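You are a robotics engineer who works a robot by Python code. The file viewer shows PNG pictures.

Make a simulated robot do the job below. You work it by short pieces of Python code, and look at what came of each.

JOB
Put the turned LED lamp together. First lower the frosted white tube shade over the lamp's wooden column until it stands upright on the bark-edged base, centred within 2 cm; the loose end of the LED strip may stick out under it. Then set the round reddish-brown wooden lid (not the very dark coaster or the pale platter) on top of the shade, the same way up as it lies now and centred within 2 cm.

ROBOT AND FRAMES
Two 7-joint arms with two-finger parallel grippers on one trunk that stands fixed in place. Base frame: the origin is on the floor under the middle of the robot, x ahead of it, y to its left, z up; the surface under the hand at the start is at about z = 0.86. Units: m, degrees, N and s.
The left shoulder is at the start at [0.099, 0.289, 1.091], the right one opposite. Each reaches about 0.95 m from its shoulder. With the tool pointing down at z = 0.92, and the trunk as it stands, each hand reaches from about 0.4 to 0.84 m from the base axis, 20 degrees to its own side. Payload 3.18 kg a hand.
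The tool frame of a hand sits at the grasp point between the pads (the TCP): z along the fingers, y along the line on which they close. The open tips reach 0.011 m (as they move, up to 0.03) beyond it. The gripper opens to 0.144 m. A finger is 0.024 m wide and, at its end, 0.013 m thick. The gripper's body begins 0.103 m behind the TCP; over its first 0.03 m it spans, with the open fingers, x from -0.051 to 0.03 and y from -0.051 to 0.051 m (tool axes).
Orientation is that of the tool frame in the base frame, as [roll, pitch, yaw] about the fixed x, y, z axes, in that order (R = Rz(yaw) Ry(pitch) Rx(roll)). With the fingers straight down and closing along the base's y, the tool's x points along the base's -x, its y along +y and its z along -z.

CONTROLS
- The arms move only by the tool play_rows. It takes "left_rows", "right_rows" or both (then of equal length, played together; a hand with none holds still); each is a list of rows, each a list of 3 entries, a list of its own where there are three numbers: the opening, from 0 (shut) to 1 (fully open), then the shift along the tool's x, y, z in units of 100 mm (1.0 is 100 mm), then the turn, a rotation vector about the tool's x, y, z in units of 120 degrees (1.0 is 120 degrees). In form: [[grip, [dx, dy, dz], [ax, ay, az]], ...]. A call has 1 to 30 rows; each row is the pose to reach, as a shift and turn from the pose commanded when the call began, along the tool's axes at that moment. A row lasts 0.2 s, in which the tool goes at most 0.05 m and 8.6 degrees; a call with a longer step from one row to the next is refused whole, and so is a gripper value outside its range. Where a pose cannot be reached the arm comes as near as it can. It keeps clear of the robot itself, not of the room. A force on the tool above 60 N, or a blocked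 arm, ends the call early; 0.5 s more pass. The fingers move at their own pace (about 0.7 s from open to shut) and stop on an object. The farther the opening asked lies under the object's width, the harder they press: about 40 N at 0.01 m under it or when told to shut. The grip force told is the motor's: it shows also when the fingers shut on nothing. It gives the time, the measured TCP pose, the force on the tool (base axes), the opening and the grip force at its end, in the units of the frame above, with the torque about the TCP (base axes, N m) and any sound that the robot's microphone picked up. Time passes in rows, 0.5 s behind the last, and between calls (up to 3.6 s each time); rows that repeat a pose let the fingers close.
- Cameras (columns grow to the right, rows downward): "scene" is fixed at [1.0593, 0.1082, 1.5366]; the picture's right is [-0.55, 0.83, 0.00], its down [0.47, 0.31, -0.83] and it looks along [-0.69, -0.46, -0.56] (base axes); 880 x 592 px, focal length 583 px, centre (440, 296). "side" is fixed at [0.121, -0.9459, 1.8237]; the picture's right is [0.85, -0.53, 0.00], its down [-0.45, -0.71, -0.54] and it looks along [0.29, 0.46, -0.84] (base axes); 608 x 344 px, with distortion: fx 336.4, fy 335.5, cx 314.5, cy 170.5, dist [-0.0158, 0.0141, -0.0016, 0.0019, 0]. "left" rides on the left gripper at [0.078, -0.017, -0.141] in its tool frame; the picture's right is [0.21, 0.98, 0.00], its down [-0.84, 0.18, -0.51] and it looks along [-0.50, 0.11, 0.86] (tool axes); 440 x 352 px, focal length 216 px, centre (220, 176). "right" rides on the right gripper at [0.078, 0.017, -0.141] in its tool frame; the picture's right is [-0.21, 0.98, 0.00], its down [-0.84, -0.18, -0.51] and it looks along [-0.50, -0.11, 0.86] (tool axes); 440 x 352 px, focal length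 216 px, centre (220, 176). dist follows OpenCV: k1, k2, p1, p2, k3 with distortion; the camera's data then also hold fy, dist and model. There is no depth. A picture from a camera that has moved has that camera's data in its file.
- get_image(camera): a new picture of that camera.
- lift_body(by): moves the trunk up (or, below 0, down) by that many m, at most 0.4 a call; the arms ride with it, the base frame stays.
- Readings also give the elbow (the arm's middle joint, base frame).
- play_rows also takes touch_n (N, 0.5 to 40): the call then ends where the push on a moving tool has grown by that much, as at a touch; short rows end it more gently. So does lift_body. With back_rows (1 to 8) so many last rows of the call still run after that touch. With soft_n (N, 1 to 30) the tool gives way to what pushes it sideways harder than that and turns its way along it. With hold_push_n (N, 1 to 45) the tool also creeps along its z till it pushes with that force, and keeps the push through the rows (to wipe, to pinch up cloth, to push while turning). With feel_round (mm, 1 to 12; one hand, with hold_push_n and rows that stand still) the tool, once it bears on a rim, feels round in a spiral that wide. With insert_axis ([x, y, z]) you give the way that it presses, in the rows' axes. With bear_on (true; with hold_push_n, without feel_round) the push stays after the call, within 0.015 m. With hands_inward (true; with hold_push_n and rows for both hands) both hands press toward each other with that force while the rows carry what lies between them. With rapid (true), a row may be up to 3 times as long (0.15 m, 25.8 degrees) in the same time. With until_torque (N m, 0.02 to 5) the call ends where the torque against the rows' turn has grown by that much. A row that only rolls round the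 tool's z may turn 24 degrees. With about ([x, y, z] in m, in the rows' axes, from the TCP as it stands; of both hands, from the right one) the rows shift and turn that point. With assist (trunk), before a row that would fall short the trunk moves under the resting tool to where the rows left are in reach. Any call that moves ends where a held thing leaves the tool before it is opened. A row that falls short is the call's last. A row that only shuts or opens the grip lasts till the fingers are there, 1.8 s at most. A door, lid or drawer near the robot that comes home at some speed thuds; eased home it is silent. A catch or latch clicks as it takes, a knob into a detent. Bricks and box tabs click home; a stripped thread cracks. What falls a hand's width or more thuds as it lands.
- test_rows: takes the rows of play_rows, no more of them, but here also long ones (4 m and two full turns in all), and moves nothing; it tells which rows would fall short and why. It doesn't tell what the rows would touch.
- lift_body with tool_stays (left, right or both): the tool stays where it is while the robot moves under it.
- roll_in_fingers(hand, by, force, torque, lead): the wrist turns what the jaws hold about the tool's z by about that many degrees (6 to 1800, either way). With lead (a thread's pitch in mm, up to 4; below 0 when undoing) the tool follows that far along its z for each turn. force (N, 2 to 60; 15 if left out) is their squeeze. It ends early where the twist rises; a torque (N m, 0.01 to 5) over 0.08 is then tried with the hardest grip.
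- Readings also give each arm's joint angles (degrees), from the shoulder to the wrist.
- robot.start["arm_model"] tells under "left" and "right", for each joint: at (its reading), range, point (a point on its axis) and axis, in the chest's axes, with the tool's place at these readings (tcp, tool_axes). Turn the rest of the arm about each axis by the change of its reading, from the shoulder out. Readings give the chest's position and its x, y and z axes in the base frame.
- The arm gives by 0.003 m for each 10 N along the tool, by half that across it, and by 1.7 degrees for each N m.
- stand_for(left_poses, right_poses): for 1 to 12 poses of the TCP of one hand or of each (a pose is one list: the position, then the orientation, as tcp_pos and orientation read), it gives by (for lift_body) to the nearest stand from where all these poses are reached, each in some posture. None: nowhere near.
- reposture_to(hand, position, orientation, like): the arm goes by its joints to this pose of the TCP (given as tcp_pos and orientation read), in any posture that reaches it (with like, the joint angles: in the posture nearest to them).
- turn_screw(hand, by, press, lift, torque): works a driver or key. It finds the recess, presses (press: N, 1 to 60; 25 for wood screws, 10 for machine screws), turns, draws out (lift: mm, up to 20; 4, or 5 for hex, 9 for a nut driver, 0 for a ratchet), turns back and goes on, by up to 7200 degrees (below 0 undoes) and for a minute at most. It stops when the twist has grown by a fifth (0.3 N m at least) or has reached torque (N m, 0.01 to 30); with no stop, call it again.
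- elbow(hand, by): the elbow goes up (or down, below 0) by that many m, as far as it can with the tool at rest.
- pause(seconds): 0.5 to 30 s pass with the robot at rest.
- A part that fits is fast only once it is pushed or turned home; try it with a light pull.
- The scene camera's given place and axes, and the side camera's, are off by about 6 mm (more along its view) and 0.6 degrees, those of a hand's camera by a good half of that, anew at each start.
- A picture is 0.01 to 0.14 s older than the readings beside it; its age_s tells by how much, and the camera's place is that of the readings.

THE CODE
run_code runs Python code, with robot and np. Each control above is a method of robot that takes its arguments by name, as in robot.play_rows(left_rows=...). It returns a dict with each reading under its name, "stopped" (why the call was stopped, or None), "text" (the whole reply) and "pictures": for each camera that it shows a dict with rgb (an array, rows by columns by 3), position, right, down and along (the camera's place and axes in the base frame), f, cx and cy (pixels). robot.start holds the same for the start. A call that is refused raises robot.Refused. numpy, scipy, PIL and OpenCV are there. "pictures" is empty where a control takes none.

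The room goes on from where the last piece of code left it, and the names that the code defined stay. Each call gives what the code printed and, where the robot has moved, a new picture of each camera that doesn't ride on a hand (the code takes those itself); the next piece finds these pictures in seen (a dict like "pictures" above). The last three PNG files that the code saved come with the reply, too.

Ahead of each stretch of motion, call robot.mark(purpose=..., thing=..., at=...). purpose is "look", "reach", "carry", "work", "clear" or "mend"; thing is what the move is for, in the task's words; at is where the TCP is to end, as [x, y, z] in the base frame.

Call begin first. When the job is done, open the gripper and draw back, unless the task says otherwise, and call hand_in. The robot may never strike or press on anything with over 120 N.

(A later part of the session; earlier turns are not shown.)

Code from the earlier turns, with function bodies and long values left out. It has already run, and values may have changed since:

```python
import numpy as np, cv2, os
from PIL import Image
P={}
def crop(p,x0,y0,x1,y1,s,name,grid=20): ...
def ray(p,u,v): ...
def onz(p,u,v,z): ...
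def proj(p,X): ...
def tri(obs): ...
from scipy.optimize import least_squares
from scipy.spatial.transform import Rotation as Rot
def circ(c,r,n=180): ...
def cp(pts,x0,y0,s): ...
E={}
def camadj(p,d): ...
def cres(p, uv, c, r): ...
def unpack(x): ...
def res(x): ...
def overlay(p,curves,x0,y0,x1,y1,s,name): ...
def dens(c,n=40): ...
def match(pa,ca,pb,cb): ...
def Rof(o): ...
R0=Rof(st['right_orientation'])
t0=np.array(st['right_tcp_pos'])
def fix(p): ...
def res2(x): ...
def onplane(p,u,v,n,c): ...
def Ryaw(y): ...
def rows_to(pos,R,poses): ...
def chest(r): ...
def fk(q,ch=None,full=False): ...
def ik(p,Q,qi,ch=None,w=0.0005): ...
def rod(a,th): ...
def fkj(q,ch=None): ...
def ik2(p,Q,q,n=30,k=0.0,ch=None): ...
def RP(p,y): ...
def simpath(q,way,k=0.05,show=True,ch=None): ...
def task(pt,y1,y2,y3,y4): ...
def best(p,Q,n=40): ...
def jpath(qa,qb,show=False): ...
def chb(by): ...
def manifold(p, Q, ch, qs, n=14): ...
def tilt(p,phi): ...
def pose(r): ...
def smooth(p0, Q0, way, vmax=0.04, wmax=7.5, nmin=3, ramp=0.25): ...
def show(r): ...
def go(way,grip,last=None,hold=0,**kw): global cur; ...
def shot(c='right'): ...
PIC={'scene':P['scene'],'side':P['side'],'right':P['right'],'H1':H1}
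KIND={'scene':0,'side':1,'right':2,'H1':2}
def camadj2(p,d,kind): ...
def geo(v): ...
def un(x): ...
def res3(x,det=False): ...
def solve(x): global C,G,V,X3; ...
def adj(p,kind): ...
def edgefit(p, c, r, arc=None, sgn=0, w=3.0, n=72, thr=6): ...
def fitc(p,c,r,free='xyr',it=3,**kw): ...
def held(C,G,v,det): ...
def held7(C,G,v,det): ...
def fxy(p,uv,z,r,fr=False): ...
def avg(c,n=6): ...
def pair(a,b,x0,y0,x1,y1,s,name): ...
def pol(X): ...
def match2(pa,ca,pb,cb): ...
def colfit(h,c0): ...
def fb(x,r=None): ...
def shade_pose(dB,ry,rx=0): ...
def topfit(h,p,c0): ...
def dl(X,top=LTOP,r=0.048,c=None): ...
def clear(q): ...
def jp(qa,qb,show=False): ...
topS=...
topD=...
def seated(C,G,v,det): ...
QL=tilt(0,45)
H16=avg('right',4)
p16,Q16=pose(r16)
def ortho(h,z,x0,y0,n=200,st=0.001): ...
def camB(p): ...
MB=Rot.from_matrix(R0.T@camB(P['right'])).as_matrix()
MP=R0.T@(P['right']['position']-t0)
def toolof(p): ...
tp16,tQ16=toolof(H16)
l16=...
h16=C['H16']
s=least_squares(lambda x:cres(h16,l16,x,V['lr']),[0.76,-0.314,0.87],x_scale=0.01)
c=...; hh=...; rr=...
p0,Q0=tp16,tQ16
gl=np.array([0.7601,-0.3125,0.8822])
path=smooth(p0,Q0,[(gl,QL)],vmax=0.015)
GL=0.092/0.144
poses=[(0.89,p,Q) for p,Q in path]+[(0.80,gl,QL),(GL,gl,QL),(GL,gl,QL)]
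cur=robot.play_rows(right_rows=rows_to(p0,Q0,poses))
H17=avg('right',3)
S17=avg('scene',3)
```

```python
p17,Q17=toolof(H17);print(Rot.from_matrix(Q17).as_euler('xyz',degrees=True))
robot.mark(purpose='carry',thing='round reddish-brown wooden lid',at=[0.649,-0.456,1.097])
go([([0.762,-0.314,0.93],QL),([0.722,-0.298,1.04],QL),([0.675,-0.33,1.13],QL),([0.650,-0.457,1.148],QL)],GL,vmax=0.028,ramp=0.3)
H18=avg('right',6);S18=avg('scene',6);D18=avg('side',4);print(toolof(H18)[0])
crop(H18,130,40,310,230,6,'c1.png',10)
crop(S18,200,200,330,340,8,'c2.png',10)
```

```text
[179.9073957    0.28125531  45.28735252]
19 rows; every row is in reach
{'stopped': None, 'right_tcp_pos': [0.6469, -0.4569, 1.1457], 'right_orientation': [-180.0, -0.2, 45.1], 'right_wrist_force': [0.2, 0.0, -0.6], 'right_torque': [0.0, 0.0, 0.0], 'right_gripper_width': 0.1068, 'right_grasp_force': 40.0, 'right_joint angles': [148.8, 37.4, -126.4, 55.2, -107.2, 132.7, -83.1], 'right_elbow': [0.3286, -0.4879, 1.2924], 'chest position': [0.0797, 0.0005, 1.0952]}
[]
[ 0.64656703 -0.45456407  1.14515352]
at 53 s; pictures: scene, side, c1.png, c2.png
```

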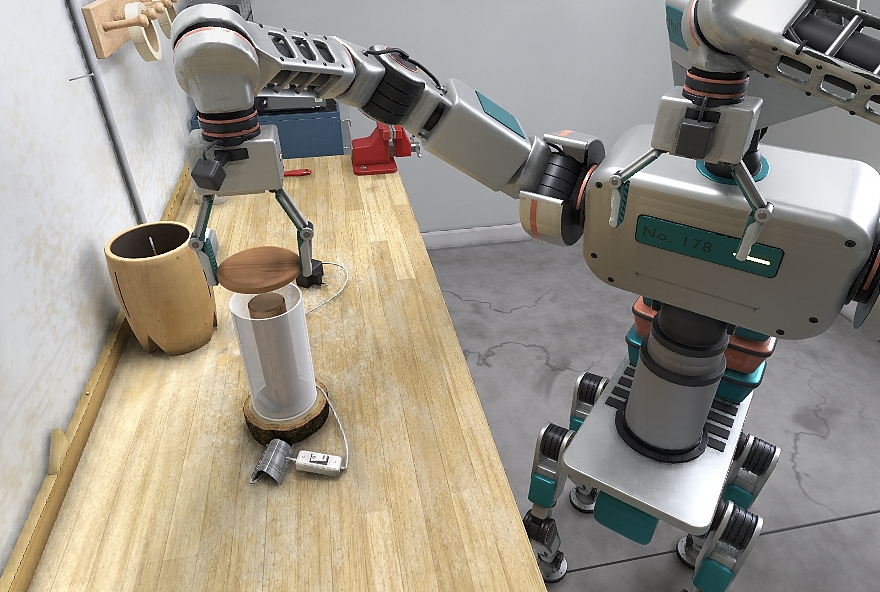

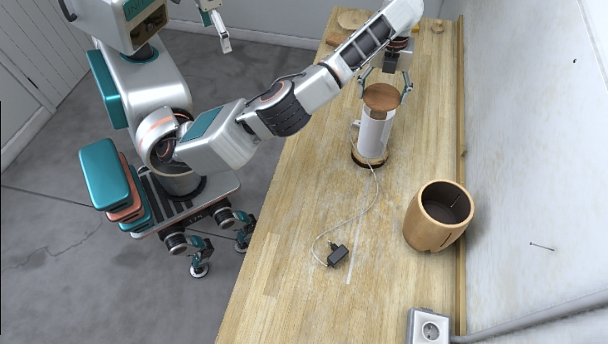

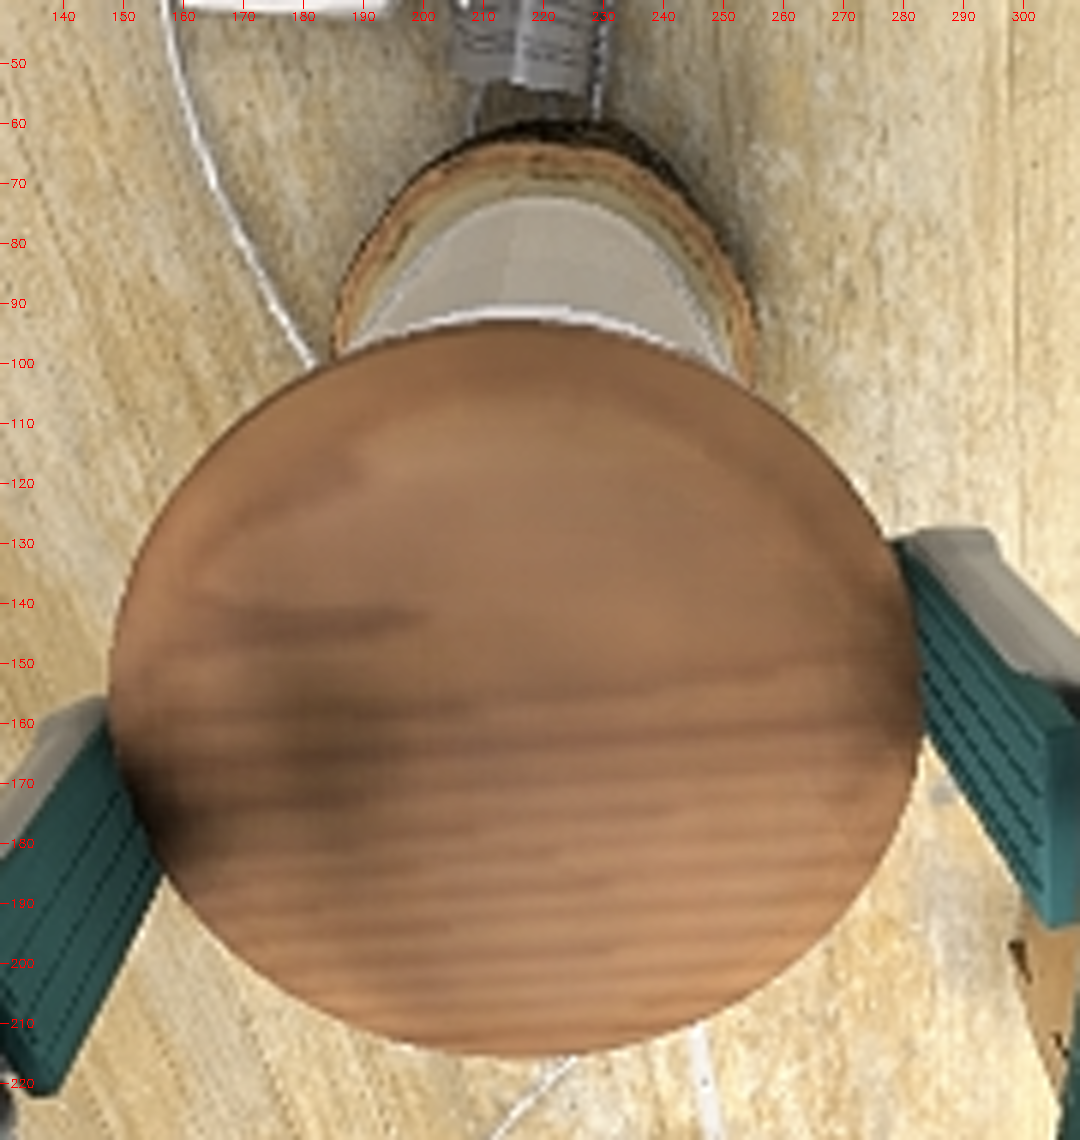

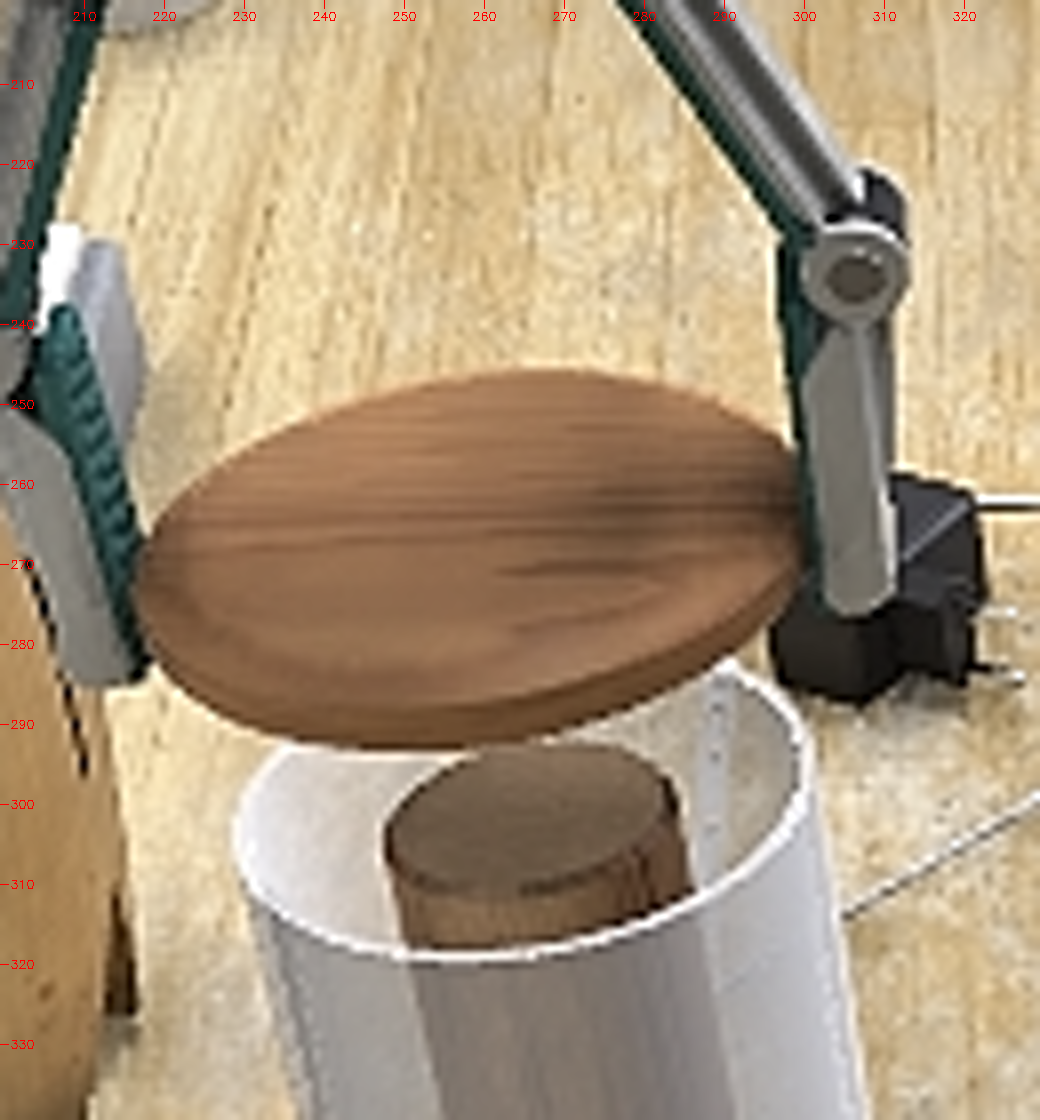

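```python
h18=adj(H18,2);s18=adj(S18,0);d18=adj(D18,1);p18,Q18=toolof(H18)
lH=cp([(108,700),(130,570),(200,460),(300,380),(720,368),(810,435),(880,530),(922,700),(895,830),(820,935),(700,1020),(540,1058),(390,1035),(260,970),(165,875)],130,40,6)
lHnear=cp([(420,330),(520,319),(620,330)],130,40,6)
lS=cp([(135,590),(160,520),(230,460),(330,410),(440,378),(550,367),(660,382),(750,418),(795,460),(175,650),(250,688),(340,706),(440,707),(540,692),(640,658),(730,608),(785,555)],200,200,8)
lSb=cp([(165,680),(240,725),(330,748),(430,750),(530,740),(630,708),(720,662),(775,612)],200,200,8)
sH=cp([(365,342),(420,319),(480,307),(540,304),(600,312),(660,331),(710,357)],130,40,6)
sS=cp([(232,835),(245,785),(275,752),(255,895),(320,935),(400,958),(480,965),(580,955),(680,920),(760,865),(805,800),(815,745),(795,700),(750,668)],200,200,8)
sHb=cp([(385,290),(430,235),(480,205),(540,195),(600,205),(655,243),(700,300)],130,40,6)
s=least_squares(lambda x:np.r_[cres(h18,lH,x[:3],x[3]),cres(s18,lS,x[:3],x[3]),cres(s18,lSb,x[:3]-[0,0,x[4]],x[3])],[0.645,-0.455,1.132,0.054,0.008],x_scale=0.01);print('lid',s.x.round(4),s.fun.round(1));L18=s.x
s=least_squares(lambda x:np.r_[cres(h18,sH,x[:3],V['sr']),cres(s18,sS,x[:3],V['sr'])],[0.647,-0.456,1.081],x_scale=0.01);print('shade',s.x.round(4),s.fun.round(1));T18=s.x
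print('hand only: lid',least_squares(lambda x:cres(h18,lH,x,V['lr']),[0.645,-0.455,1.132],x_scale=0.01).x.round(4),'shade',fxy(h18,sH,V['az'],V['sr'])[0],'foot',fxy(h18,sHb,0.896,V['sr'])[0])
print('scene only: lid',fxy(s18,lS,p18[2]-0.0131,V['lr'])[0],'shade',fxy(s18,sS,V['az'],V['sr'])[0])
print('offset',(T18-L18[:3]).round(4),'tool',p18)
overlay(d18,[circ(L18[:3],L18[3],50),circ(T18,V['sr'],50)],350,70,415,135,14,'c1.png')
```

```text
lid [ 0.6465 -0.456   1.1335  0.0535  0.008 ] [ 0.6  0.3 -0.3 -0.4  0.6  0.1 -0.5 -0.5  0.  -0.1  0.5  0.8  0.2  0.2
  0.8  0.2 -0.3 -0.6 -0.4  0.   0.1 -0.6 -1.1 -0.9 -0.1  0.   0.2  0.3
  0.3 -0.1 -0.4 -0.5  0.6  0.1  0.3  0.1  0.4 -0.1 -0.4 -1. ]
shade [ 0.6464 -0.4571  1.0802] [ 0.8  0.1 -0.5 -0.6 -0.5 -0.   0.7  0.4  0.8  0.4  0.1 -0.4 -0.   0.5
  1.   0.8  0.2 -0.5  0.   0.6  0.6]
hand only: lid [ 0.6454 -0.4565  1.1318] shade [ 0.6465 -0.4569] foot [ 0.6459 -0.4591]
scene only: lid [ 0.6455 -0.4582] shade [ 0.6475 -0.4557]
offset [-0.0001 -0.001  -0.0533] tool [ 0.64656703 -0.45456407  1.14515352]
at 53 s; pictures: c1.png
```

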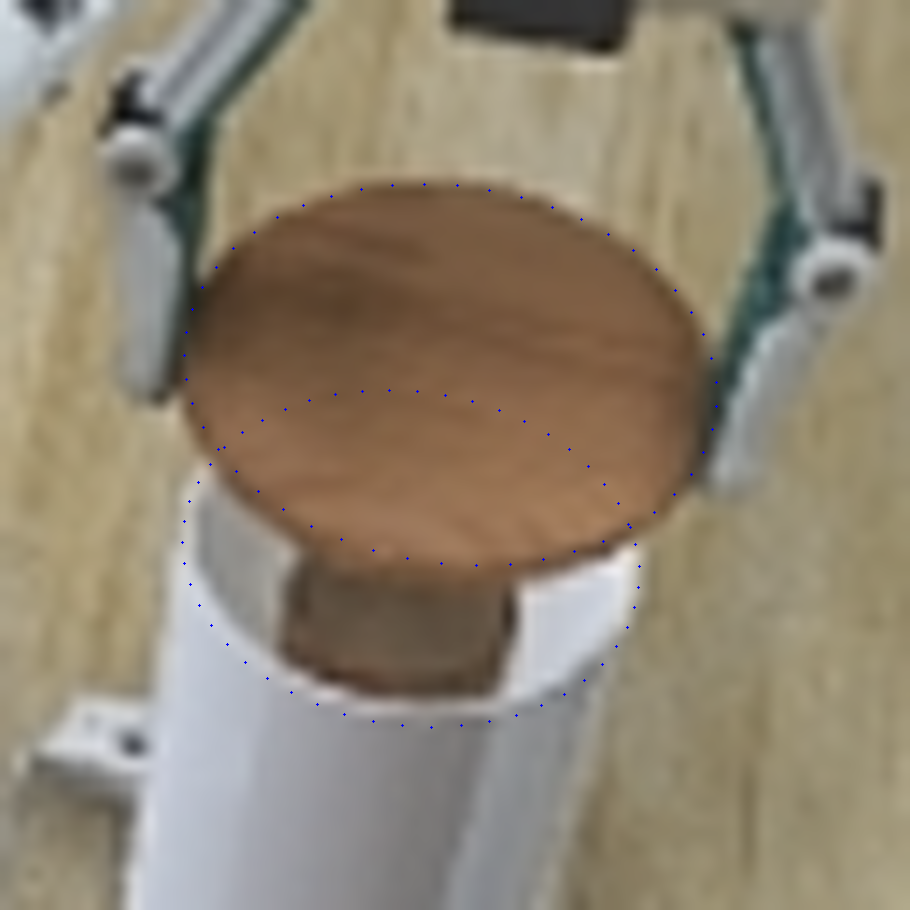

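```python
p0,Q0=pose(cur)
path=smooth(p0,Q0,[(p0+[0.001,0.0002,-0.035],Q0)],vmax=0.012)
cur=robot.play_rows(right_rows=rows_to(p0,Q0,[(GL,p,Q) for p,Q in path]));show(cur)
H19=avg('right',6);S19=avg('scene',6);D19=avg('side',6);print(toolof(H19)[0])
crop(H19,170,50,270,115,10,'c1.png',10)
crop(S19,205,255,320,345,9,'c2.png',10)
crop(D19,350,80,415,140,14,'c3.png',10)
```

```text
{'stopped': None, 'right_tcp_pos': [0.648, -0.458, 1.1113], 'right_orientation': [-180.0, -0.2, 45.0], 'right_wrist_force': [0.5, -0.8, -1.4], 'right_torque': [-0.02, -0.02, 0.01], 'right_gripper_width': 0.1068, 'right_grasp_force': 40.1, 'right_joint angles': [146.4, 41.0, -123.9, 61.0, -107.0, 127.8, -77.0], 'right_elbow': [0.3266, -0.5091, 1.2776], 'chest position': [0.0798, 0.0004, 1.0952]}
[]
[ 0.64827667 -0.45485693  1.1117106 ]
at 54 s; pictures: scene, side, c1.png, c2.png, c3.png
```

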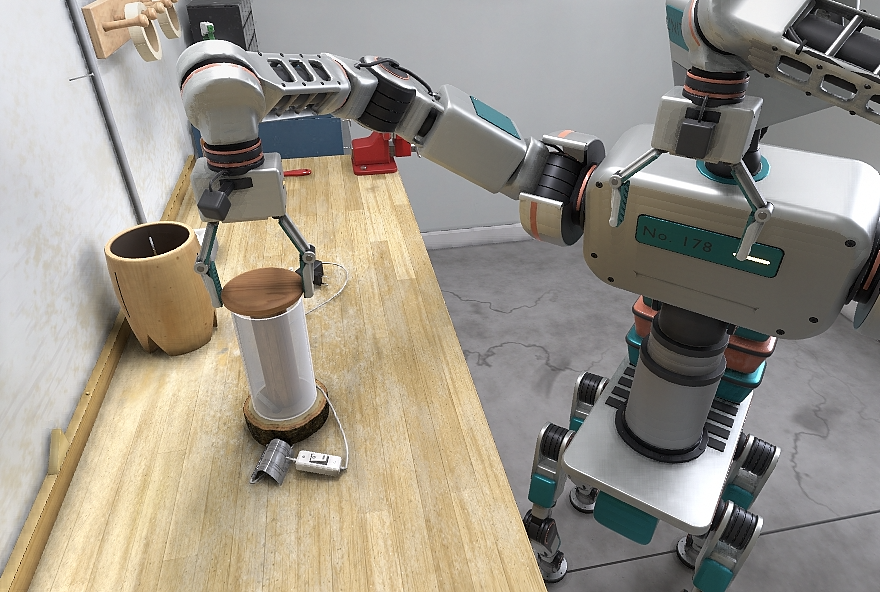

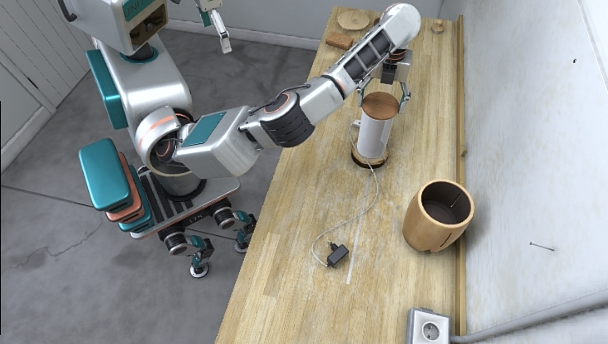

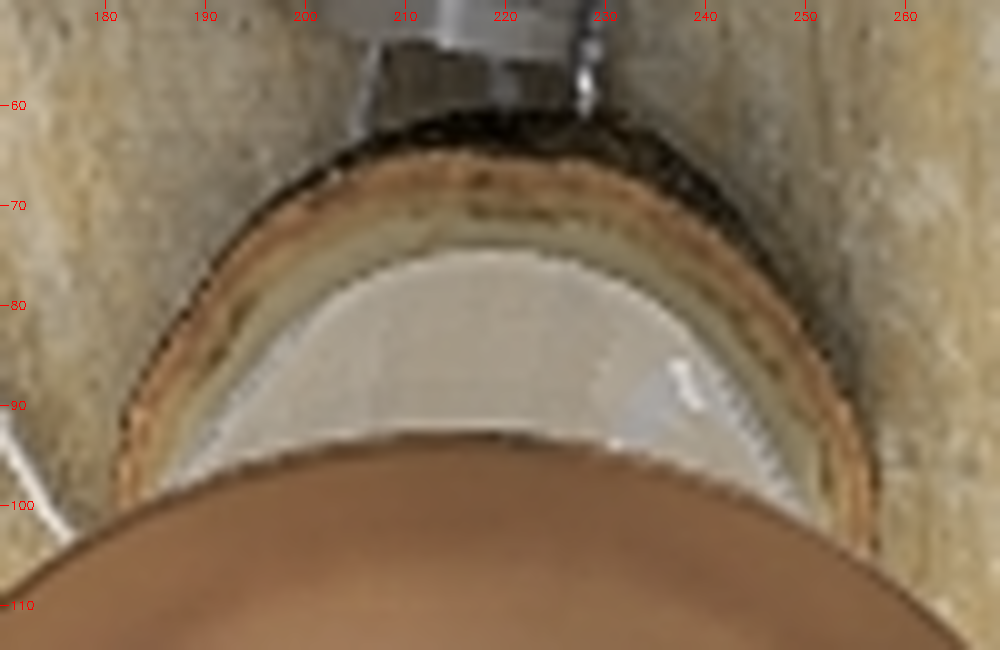

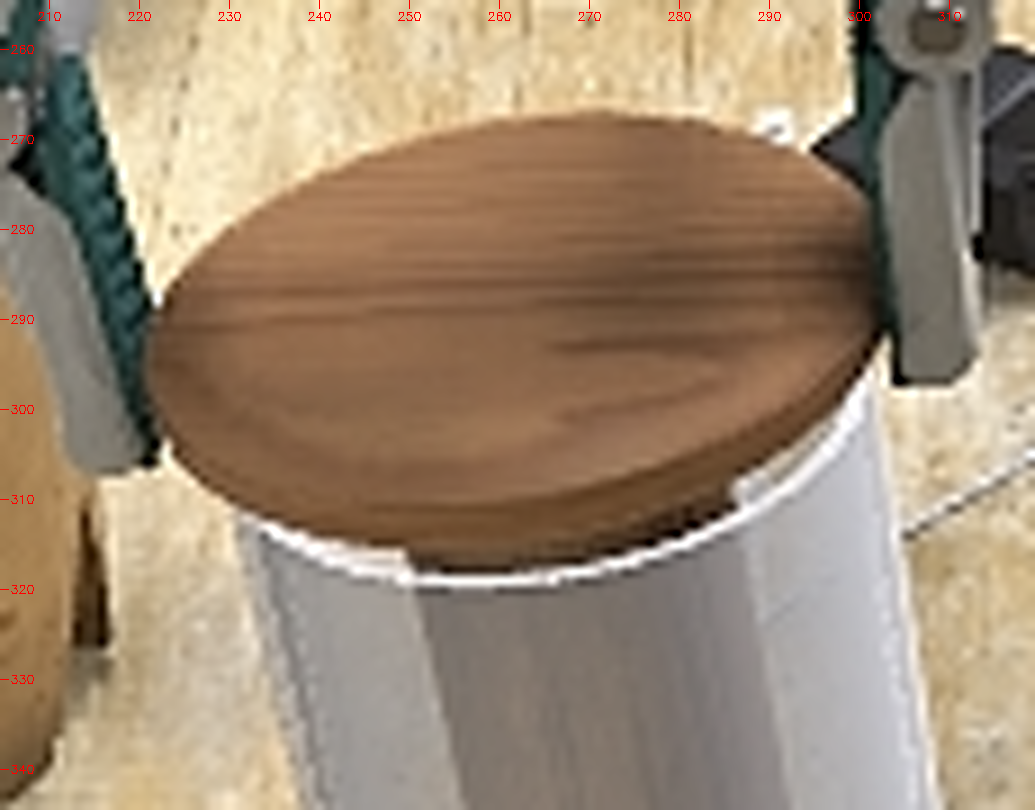

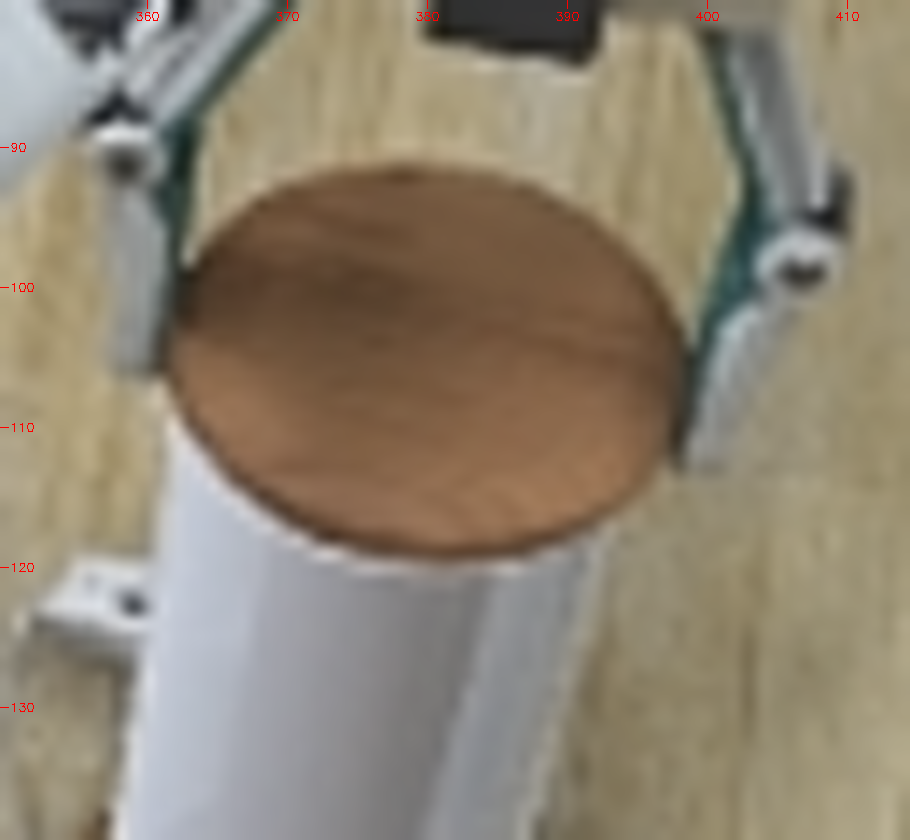

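```python
s19=adj(S19,0);d19=adj(D19,1)
a1=cp([(144,370),(170,285),(240,215),(340,163),(460,126),(590,110),(720,121),(810,158),(865,208),(240,478),(340,502),(450,507),(570,490),(690,452),(790,395),(855,330)],205,255,9)
a2=cp([(170,450),(240,508),(330,542),(450,552),(570,540),(690,503),(790,450),(860,375)],205,255,9)
b1=cp([(195,255),(250,203),(330,172),(420,163),(510,178),(590,215),(650,270),(688,340)],350,80,14)
b2=cp([(180,405),(230,470),(300,523),(380,555),(450,563),(530,552),(600,522),(655,478)],350,80,14)
s=least_squares(lambda x:np.r_[cres(s19,a1,x[:3],x[3]),cres(s19,a2,x[:3]-[0,0,x[4]],x[3]),cres(d19,b1,x[:3],x[3]),cres(d19,b2,x[:3]-[0,0,x[4]],x[3])],[0.647,-0.456,1.1,0.054,0.008],x_scale=0.01);print('lid',s.x.round(4),s.fun.round(1));L19=s.x
s=least_squares(lambda x:np.r_[cres(s19,topS,x[:3],x[3]),cres(d19,topD,x[:3],x[3])],[0.647,-0.456,1.08,0.048],x_scale=0.01);print('shade',s.x.round(4),s.fun.round(1));T19=s.x
print((T19[:3]-L19[:3]).round(4))
h19=adj(H19,2)
print('hand: lid',least_squares(lambda x:cres(h19,lH,x,V['lr']),[0.645,-0.455,1.1],x_scale=0.01).x.round(4),'foot',fxy(h19,cp([(290,325),(350,280),(420,255),(490,247),(570,256),(640,282),(700,325)],170,50,10),0.896,V['sr'])[0])
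```

```text
lid [ 0.6489 -0.4567  1.0998  0.0532  0.0079] [ 0.  -0.1  0.1  0.   0.2  0.3  0.4 -0.  -0.   0.5  0.2  0.3  0.1 -0.
 -0.2 -0.3 -0.2 -0.5  0.   0.2  0.4  0.2  0.2 -0.4  0.3  0.1 -0.1 -0.1
 -0.1 -0.2 -0.3 -0.   0.1 -0.4 -0.2  0.1  0.1 -0.1 -0.2  0.1]
shade [ 0.6476 -0.4557  1.0812  0.0484] [-0.1 -0.8  0.3  0.7  0.5 -0.1 -0.5 -0.3 -0.1  0.6  0.2 -0.1 -0.1 -0.
  0.2  0.1  0.2  0.2  0.1  0.  -0.   0.3  0.3  0.   0.1 -0. ]
[-0.0013  0.001  -0.0186]
hand: lid [ 0.6472 -0.4568  1.0984] foot [ 0.6473 -0.4592]
at 54 s; pictures: none, as the robot has not moved
```

```python
p0,Q0=pose(cur)
poses=[(GL,p0+[-0.0007,0.0008,-z],Q0) for z in [0.0015,0.0035,0.005,0.0065,0.008,0.009,0.010,0.011,0.012,0.013,0.014,0.015,0.016]]
cur=robot.play_rows(right_rows=rows_to(p0,Q0,poses),touch_n=4);show(cur)
H20=avg('right',4);S20=avg('scene',6);D20=avg('side',6);print(toolof(H20)[0])
crop(S20,205,255,320,345,9,'c2.png',10)
crop(D20,350,80,415,140,14,'c3.png',10)
```

```text
{'stopped': "stopped in row 9 (right hand): the force on the tool changed by as much as was asked; the commanded pose now lies on the row's line, as far along as the tool got", 'right_tcp_pos': [0.6485, -0.4565, 1.1003], 'right_orientation': [179.8, 0.1, 45.1], 'right_wrist_force': [-0.4, -0.1, 0.8], 'right_torque': [-0.06, 0.02, -0.01], 'right_gripper_width': 0.1068, 'right_grasp_force': 39.3, 'right_joint angles': [145.9, 41.7, -123.4, 62.8, -107.1, 126.7, -75.3], 'right_elbow': [0.3228, -0.512, 1.272], 'chest position': [0.0798, 0.0005, 1.0952]}
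[]
[ 0.64725009 -0.45439745  1.10188915]
at 58 s; pictures: scene, side, c2.png, c3.png
```

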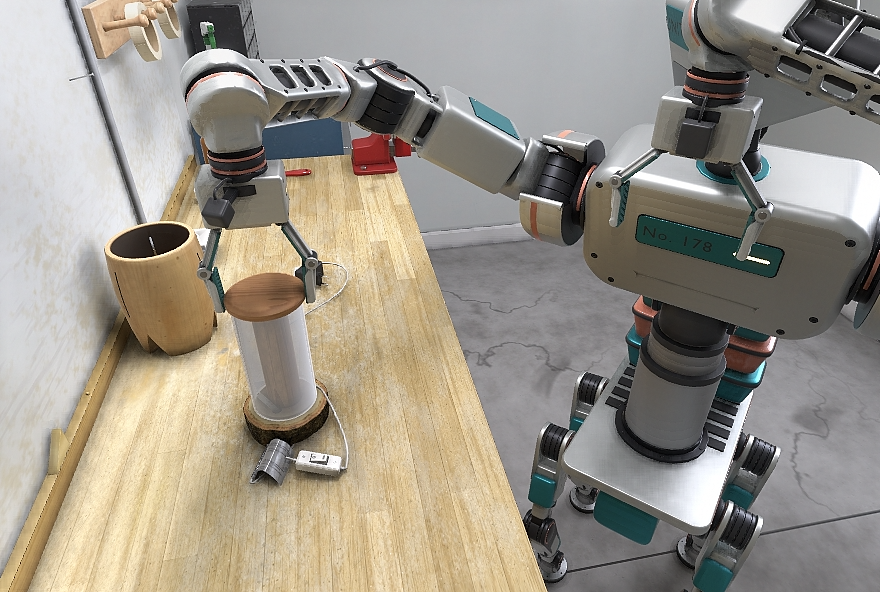

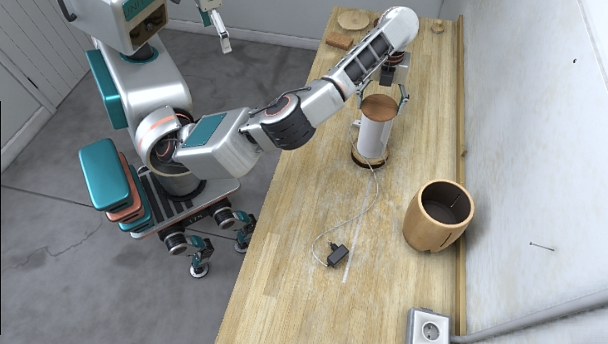

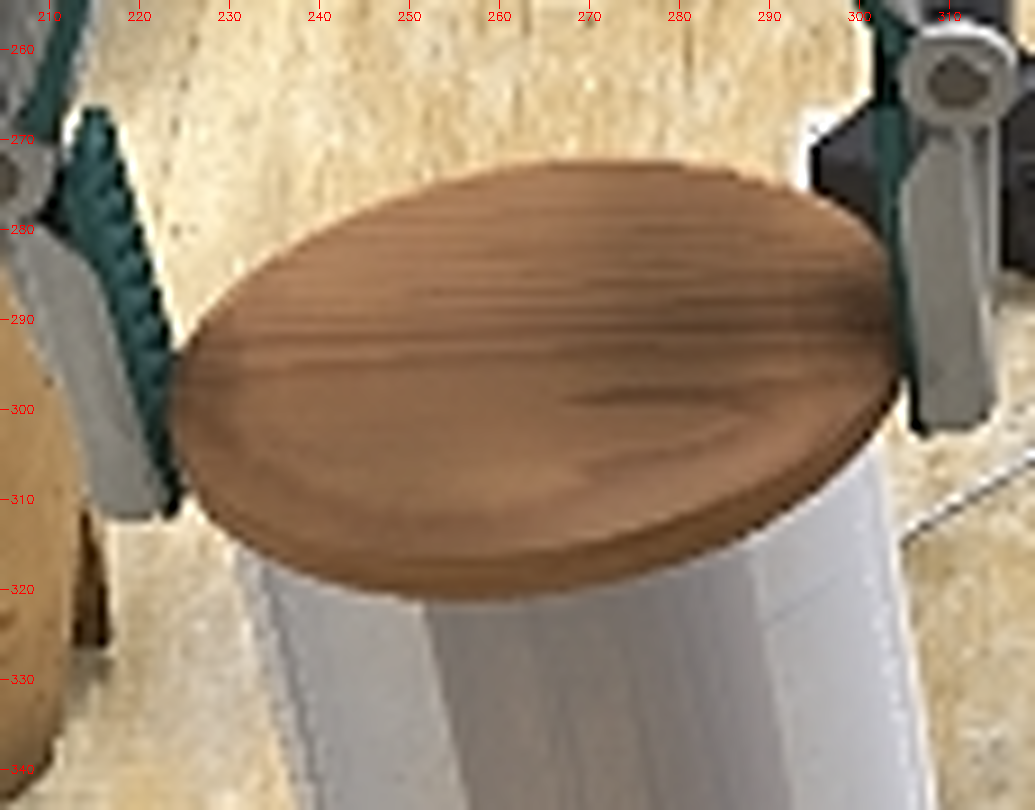

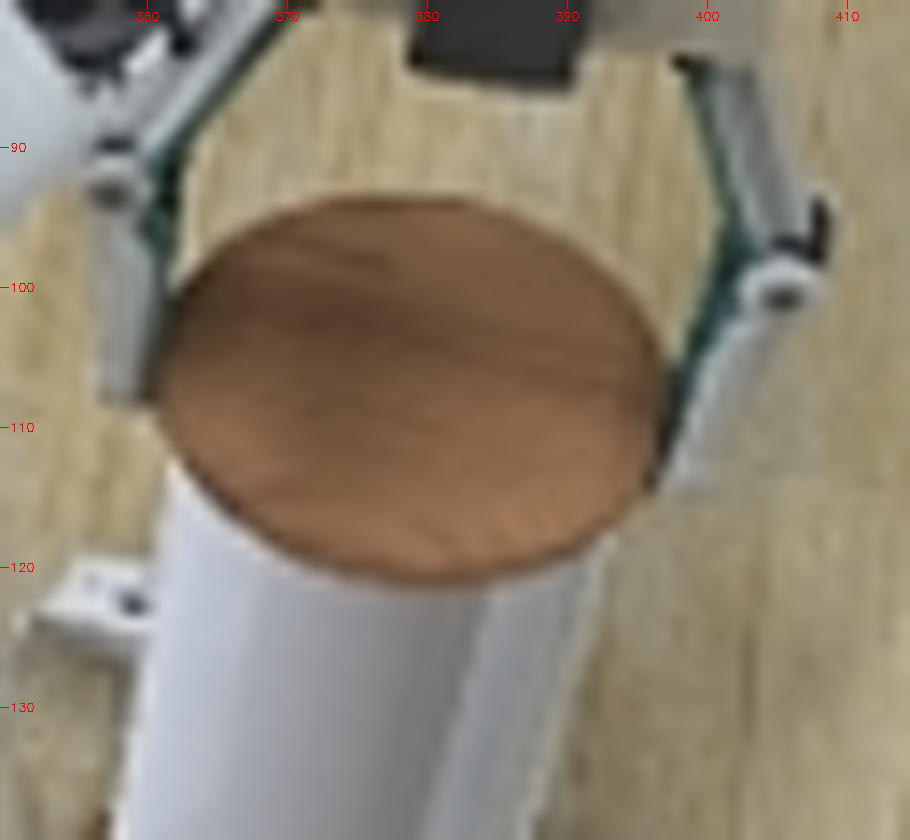

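```python
p0,Q0=pose(cur);Pe=np.array([0.54,-0.40,1.20])
robot.mark(purpose='clear',thing='round reddish-brown wooden lid',at=Pe.tolist())
path=smooth(p0,Q0,[(p0+[-0.004,0.002,0.05],Q0),(Pe,tilt(12,40))],vmax=0.032)
poses=[(0.82,p0,Q0),(0.95,p0,Q0)]+[(1.0,p,Q) for p,Q in path]
rows=rows_to(p0,Q0,poses);t=robot.test_rows(right_rows=rows)['text'];print(len(rows),t);assert 'every row' in t
cur=robot.play_rows(right_rows=rows);show(cur)
H21=avg('right',4);S21=avg('scene',6);D21=avg('side',6)
crop(S21,205,255,365,495,4.5,'c1.png',20)
crop(D21,300,80,440,330,4.5,'c2.png',20)
crop(H21,0,0,440,300,2.5,'c3.png',20)
```

```text
10 every row is in reach
{'stopped': None, 'right_tcp_pos': [0.5408, -0.4, 1.2018], 'right_orientation': [180.0, -12.5, 39.6], 'right_wrist_force': [0.0, 0.0, 0.0], 'right_torque': [-0.04, 0.0, 0.01], 'right_gripper_width': 0.1434, 'right_grasp_force': 0.1, 'right_joint angles': [159.6, 54.9, -111.0, 86.2, -107.3, 133.1, -55.3], 'right_elbow': [0.2366, -0.5706, 1.276], 'chest position': [0.0796, 0.0005, 1.0955]}
[]
at 64 s; pictures: scene, side, c1.png, c2.png, c3.png
```

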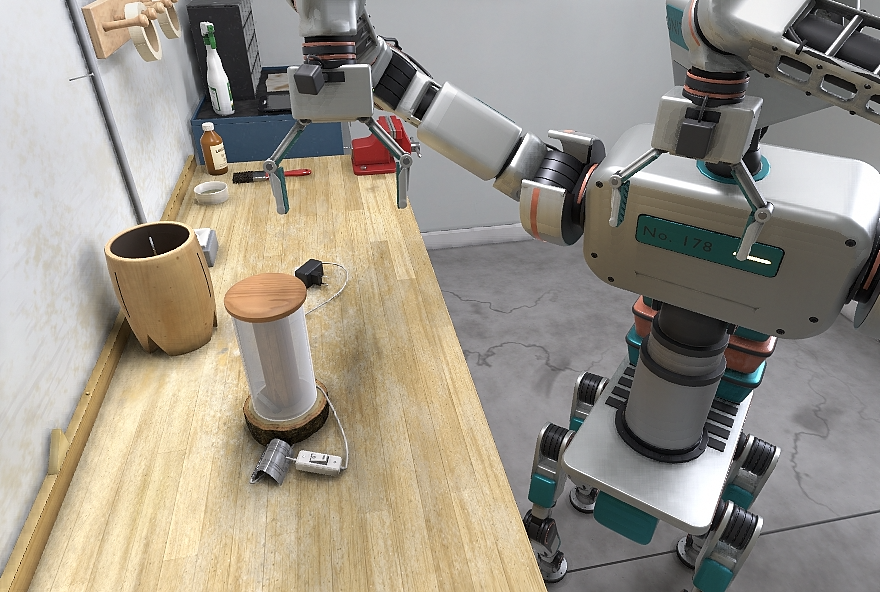

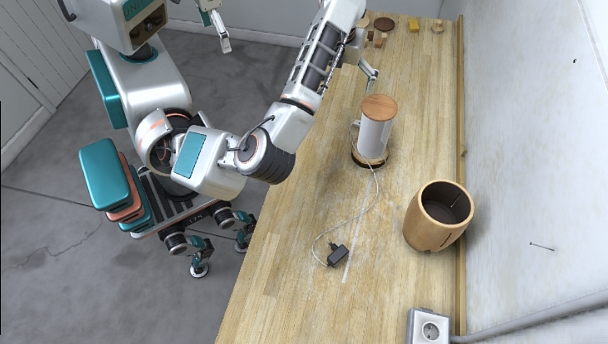

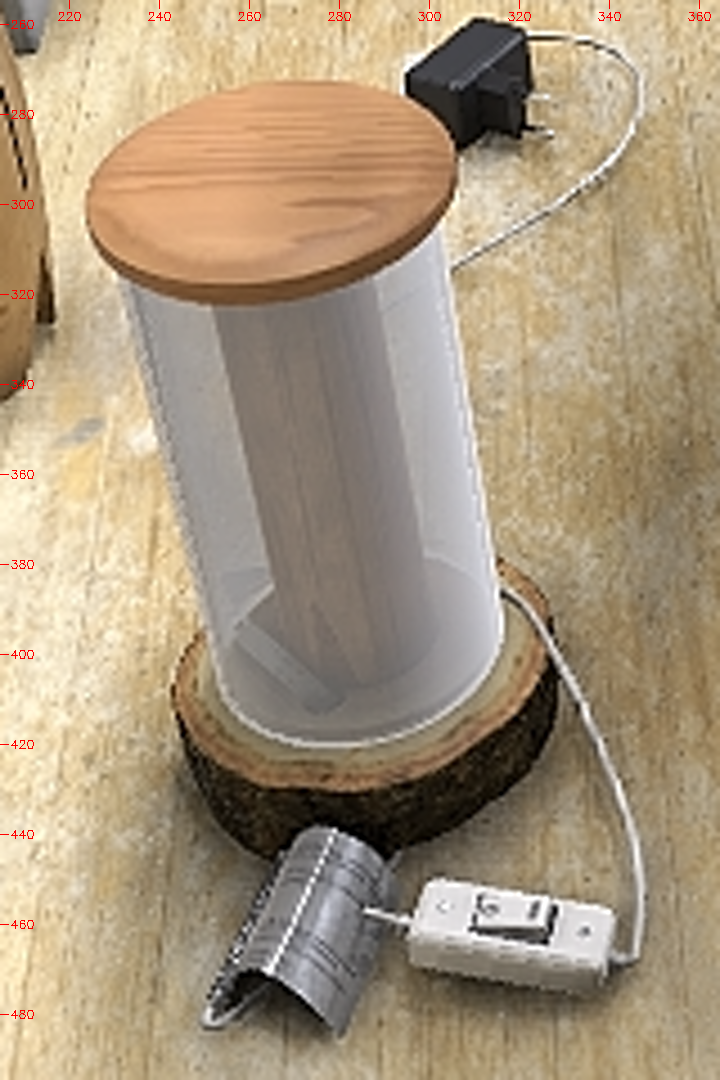

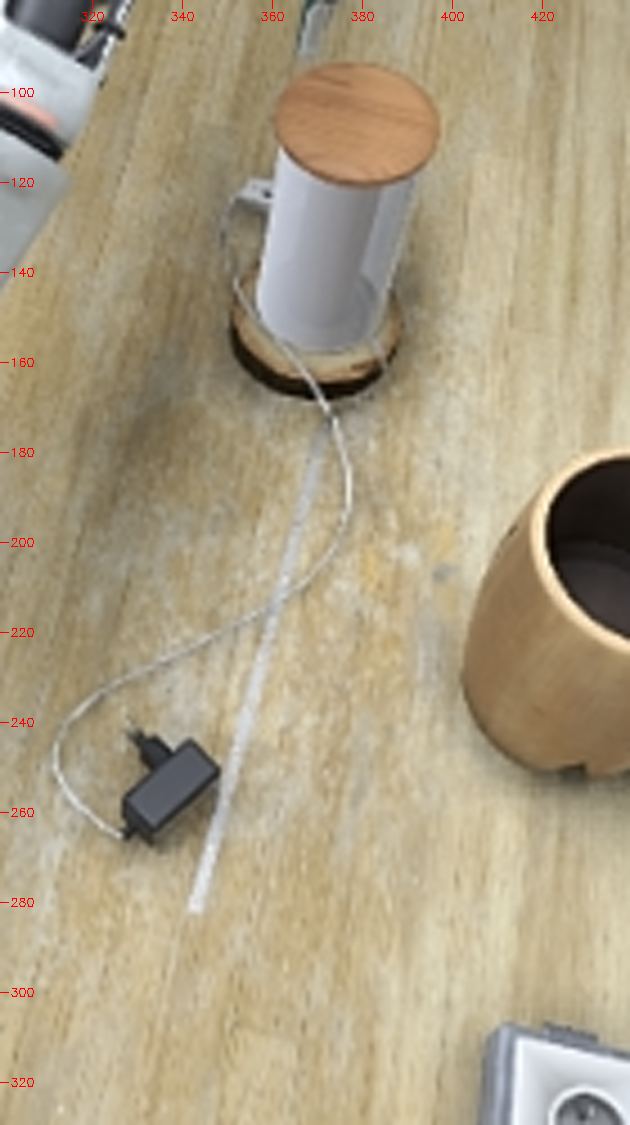

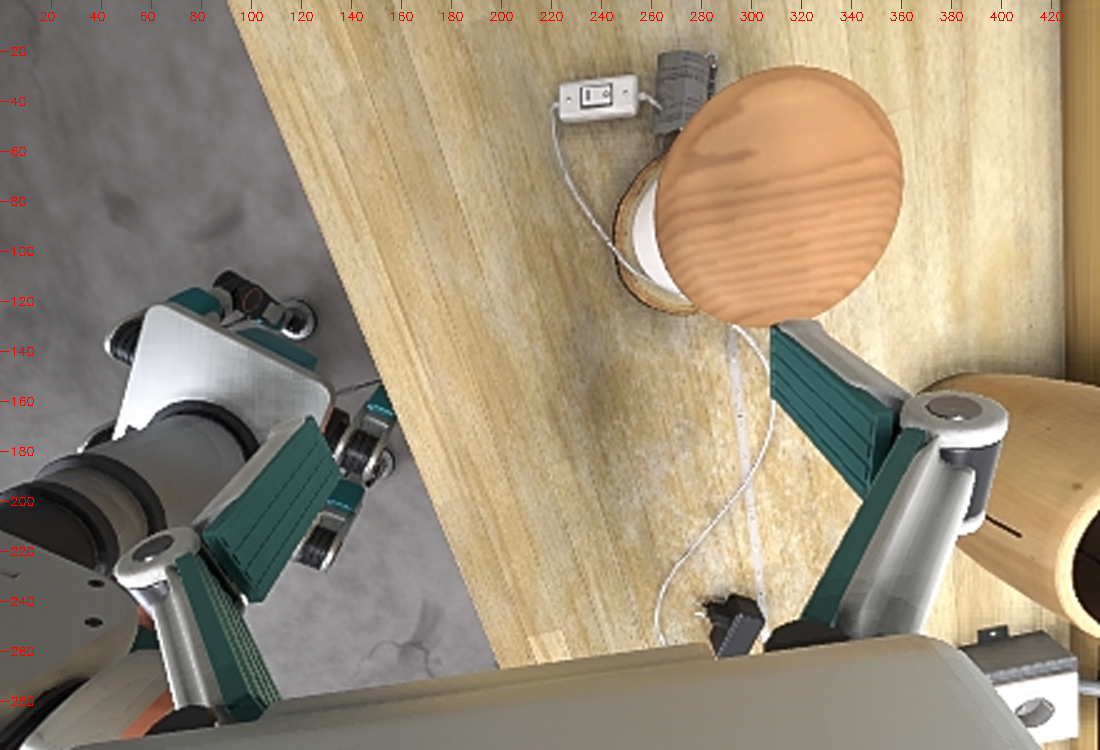

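```python
s21=adj(S21,0);d21=adj(D21,1);h21=adj(H21,2)
a1=cp([(86,205),(105,160),(160,115),(230,88),(310,79),(390,93),(440,128),(457,170)],205,255,4.5)
a2=cp([(100,252),(150,290),(230,306),(310,295),(390,260),(440,218)],205,255,4.5)
b1=cp([(276,115),(300,78),(355,63),(410,82),(440,125)],300,80,4.5);b2=cp([(300,163),(360,186),(415,170)],300,80,4.5)
hh=cp([(655,215),(680,140),(735,85),(800,66),(860,88),(895,135),(903,185),(880,255),(825,310),(765,326),(700,305)],0,0,2.5)
s=least_squares(lambda x:np.r_[cres(s21,a1,x,0.0535),cres(s21,a2,x-[0,0,0.008],0.0535),cres(d21,b1,x,0.0535),cres(d21,b2,x-[0,0,0.008],0.0535),0.5*cres(h21,hh,x,0.0535)],[0.647,-0.456,1.09],x_scale=0.01)
print('lid',s.x.round(4),s.fun.std().round(2),'shade top',T19[:3].round(4))
foot=fxy(s21,cp([(222,695),(255,728),(320,747),(390,738),(450,705),(492,660)],205,255,4.5),0.896,0.048)[0];print('shade foot',foot,'ring',[0.6465,-0.4578])
print('strip end moved',np.linalg.norm(onz(d21,342.8,281.7,0.858)-onz(d21,350.6,284.3,0.858)).round(3))
g0=cv2.cvtColor(PIC['scene']['rgb'],cv2.COLOR_RGB2GRAY);g1=cv2.cvtColor(S21['rgb'],cv2.COLOR_RGB2GRAY)
Image.fromarray(cv2.resize(np.dstack([g0,g1,g1])[150:560,90:420],None,fx=2.5,fy=2.5,interpolation=cv2.INTER_CUBIC)).save('c1.png')
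```

```text
lid [ 0.6478 -0.4542  1.0908] 0.49 shade top [ 0.6476 -0.4557  1.0812]
shade foot [ 0.6469 -0.4593] ring [0.6465, -0.4578]
strip end moved 0.023
at 64 s; pictures: c1.png
```

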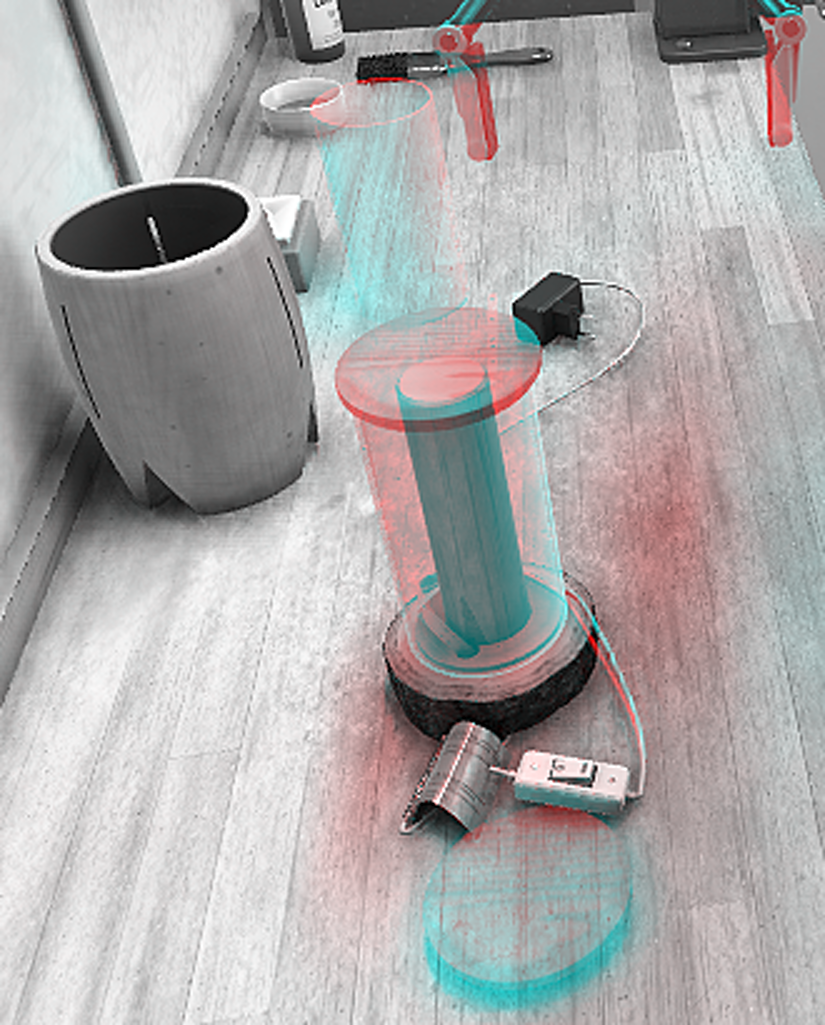

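Request:
hand_in()

```text
Handed in.
```

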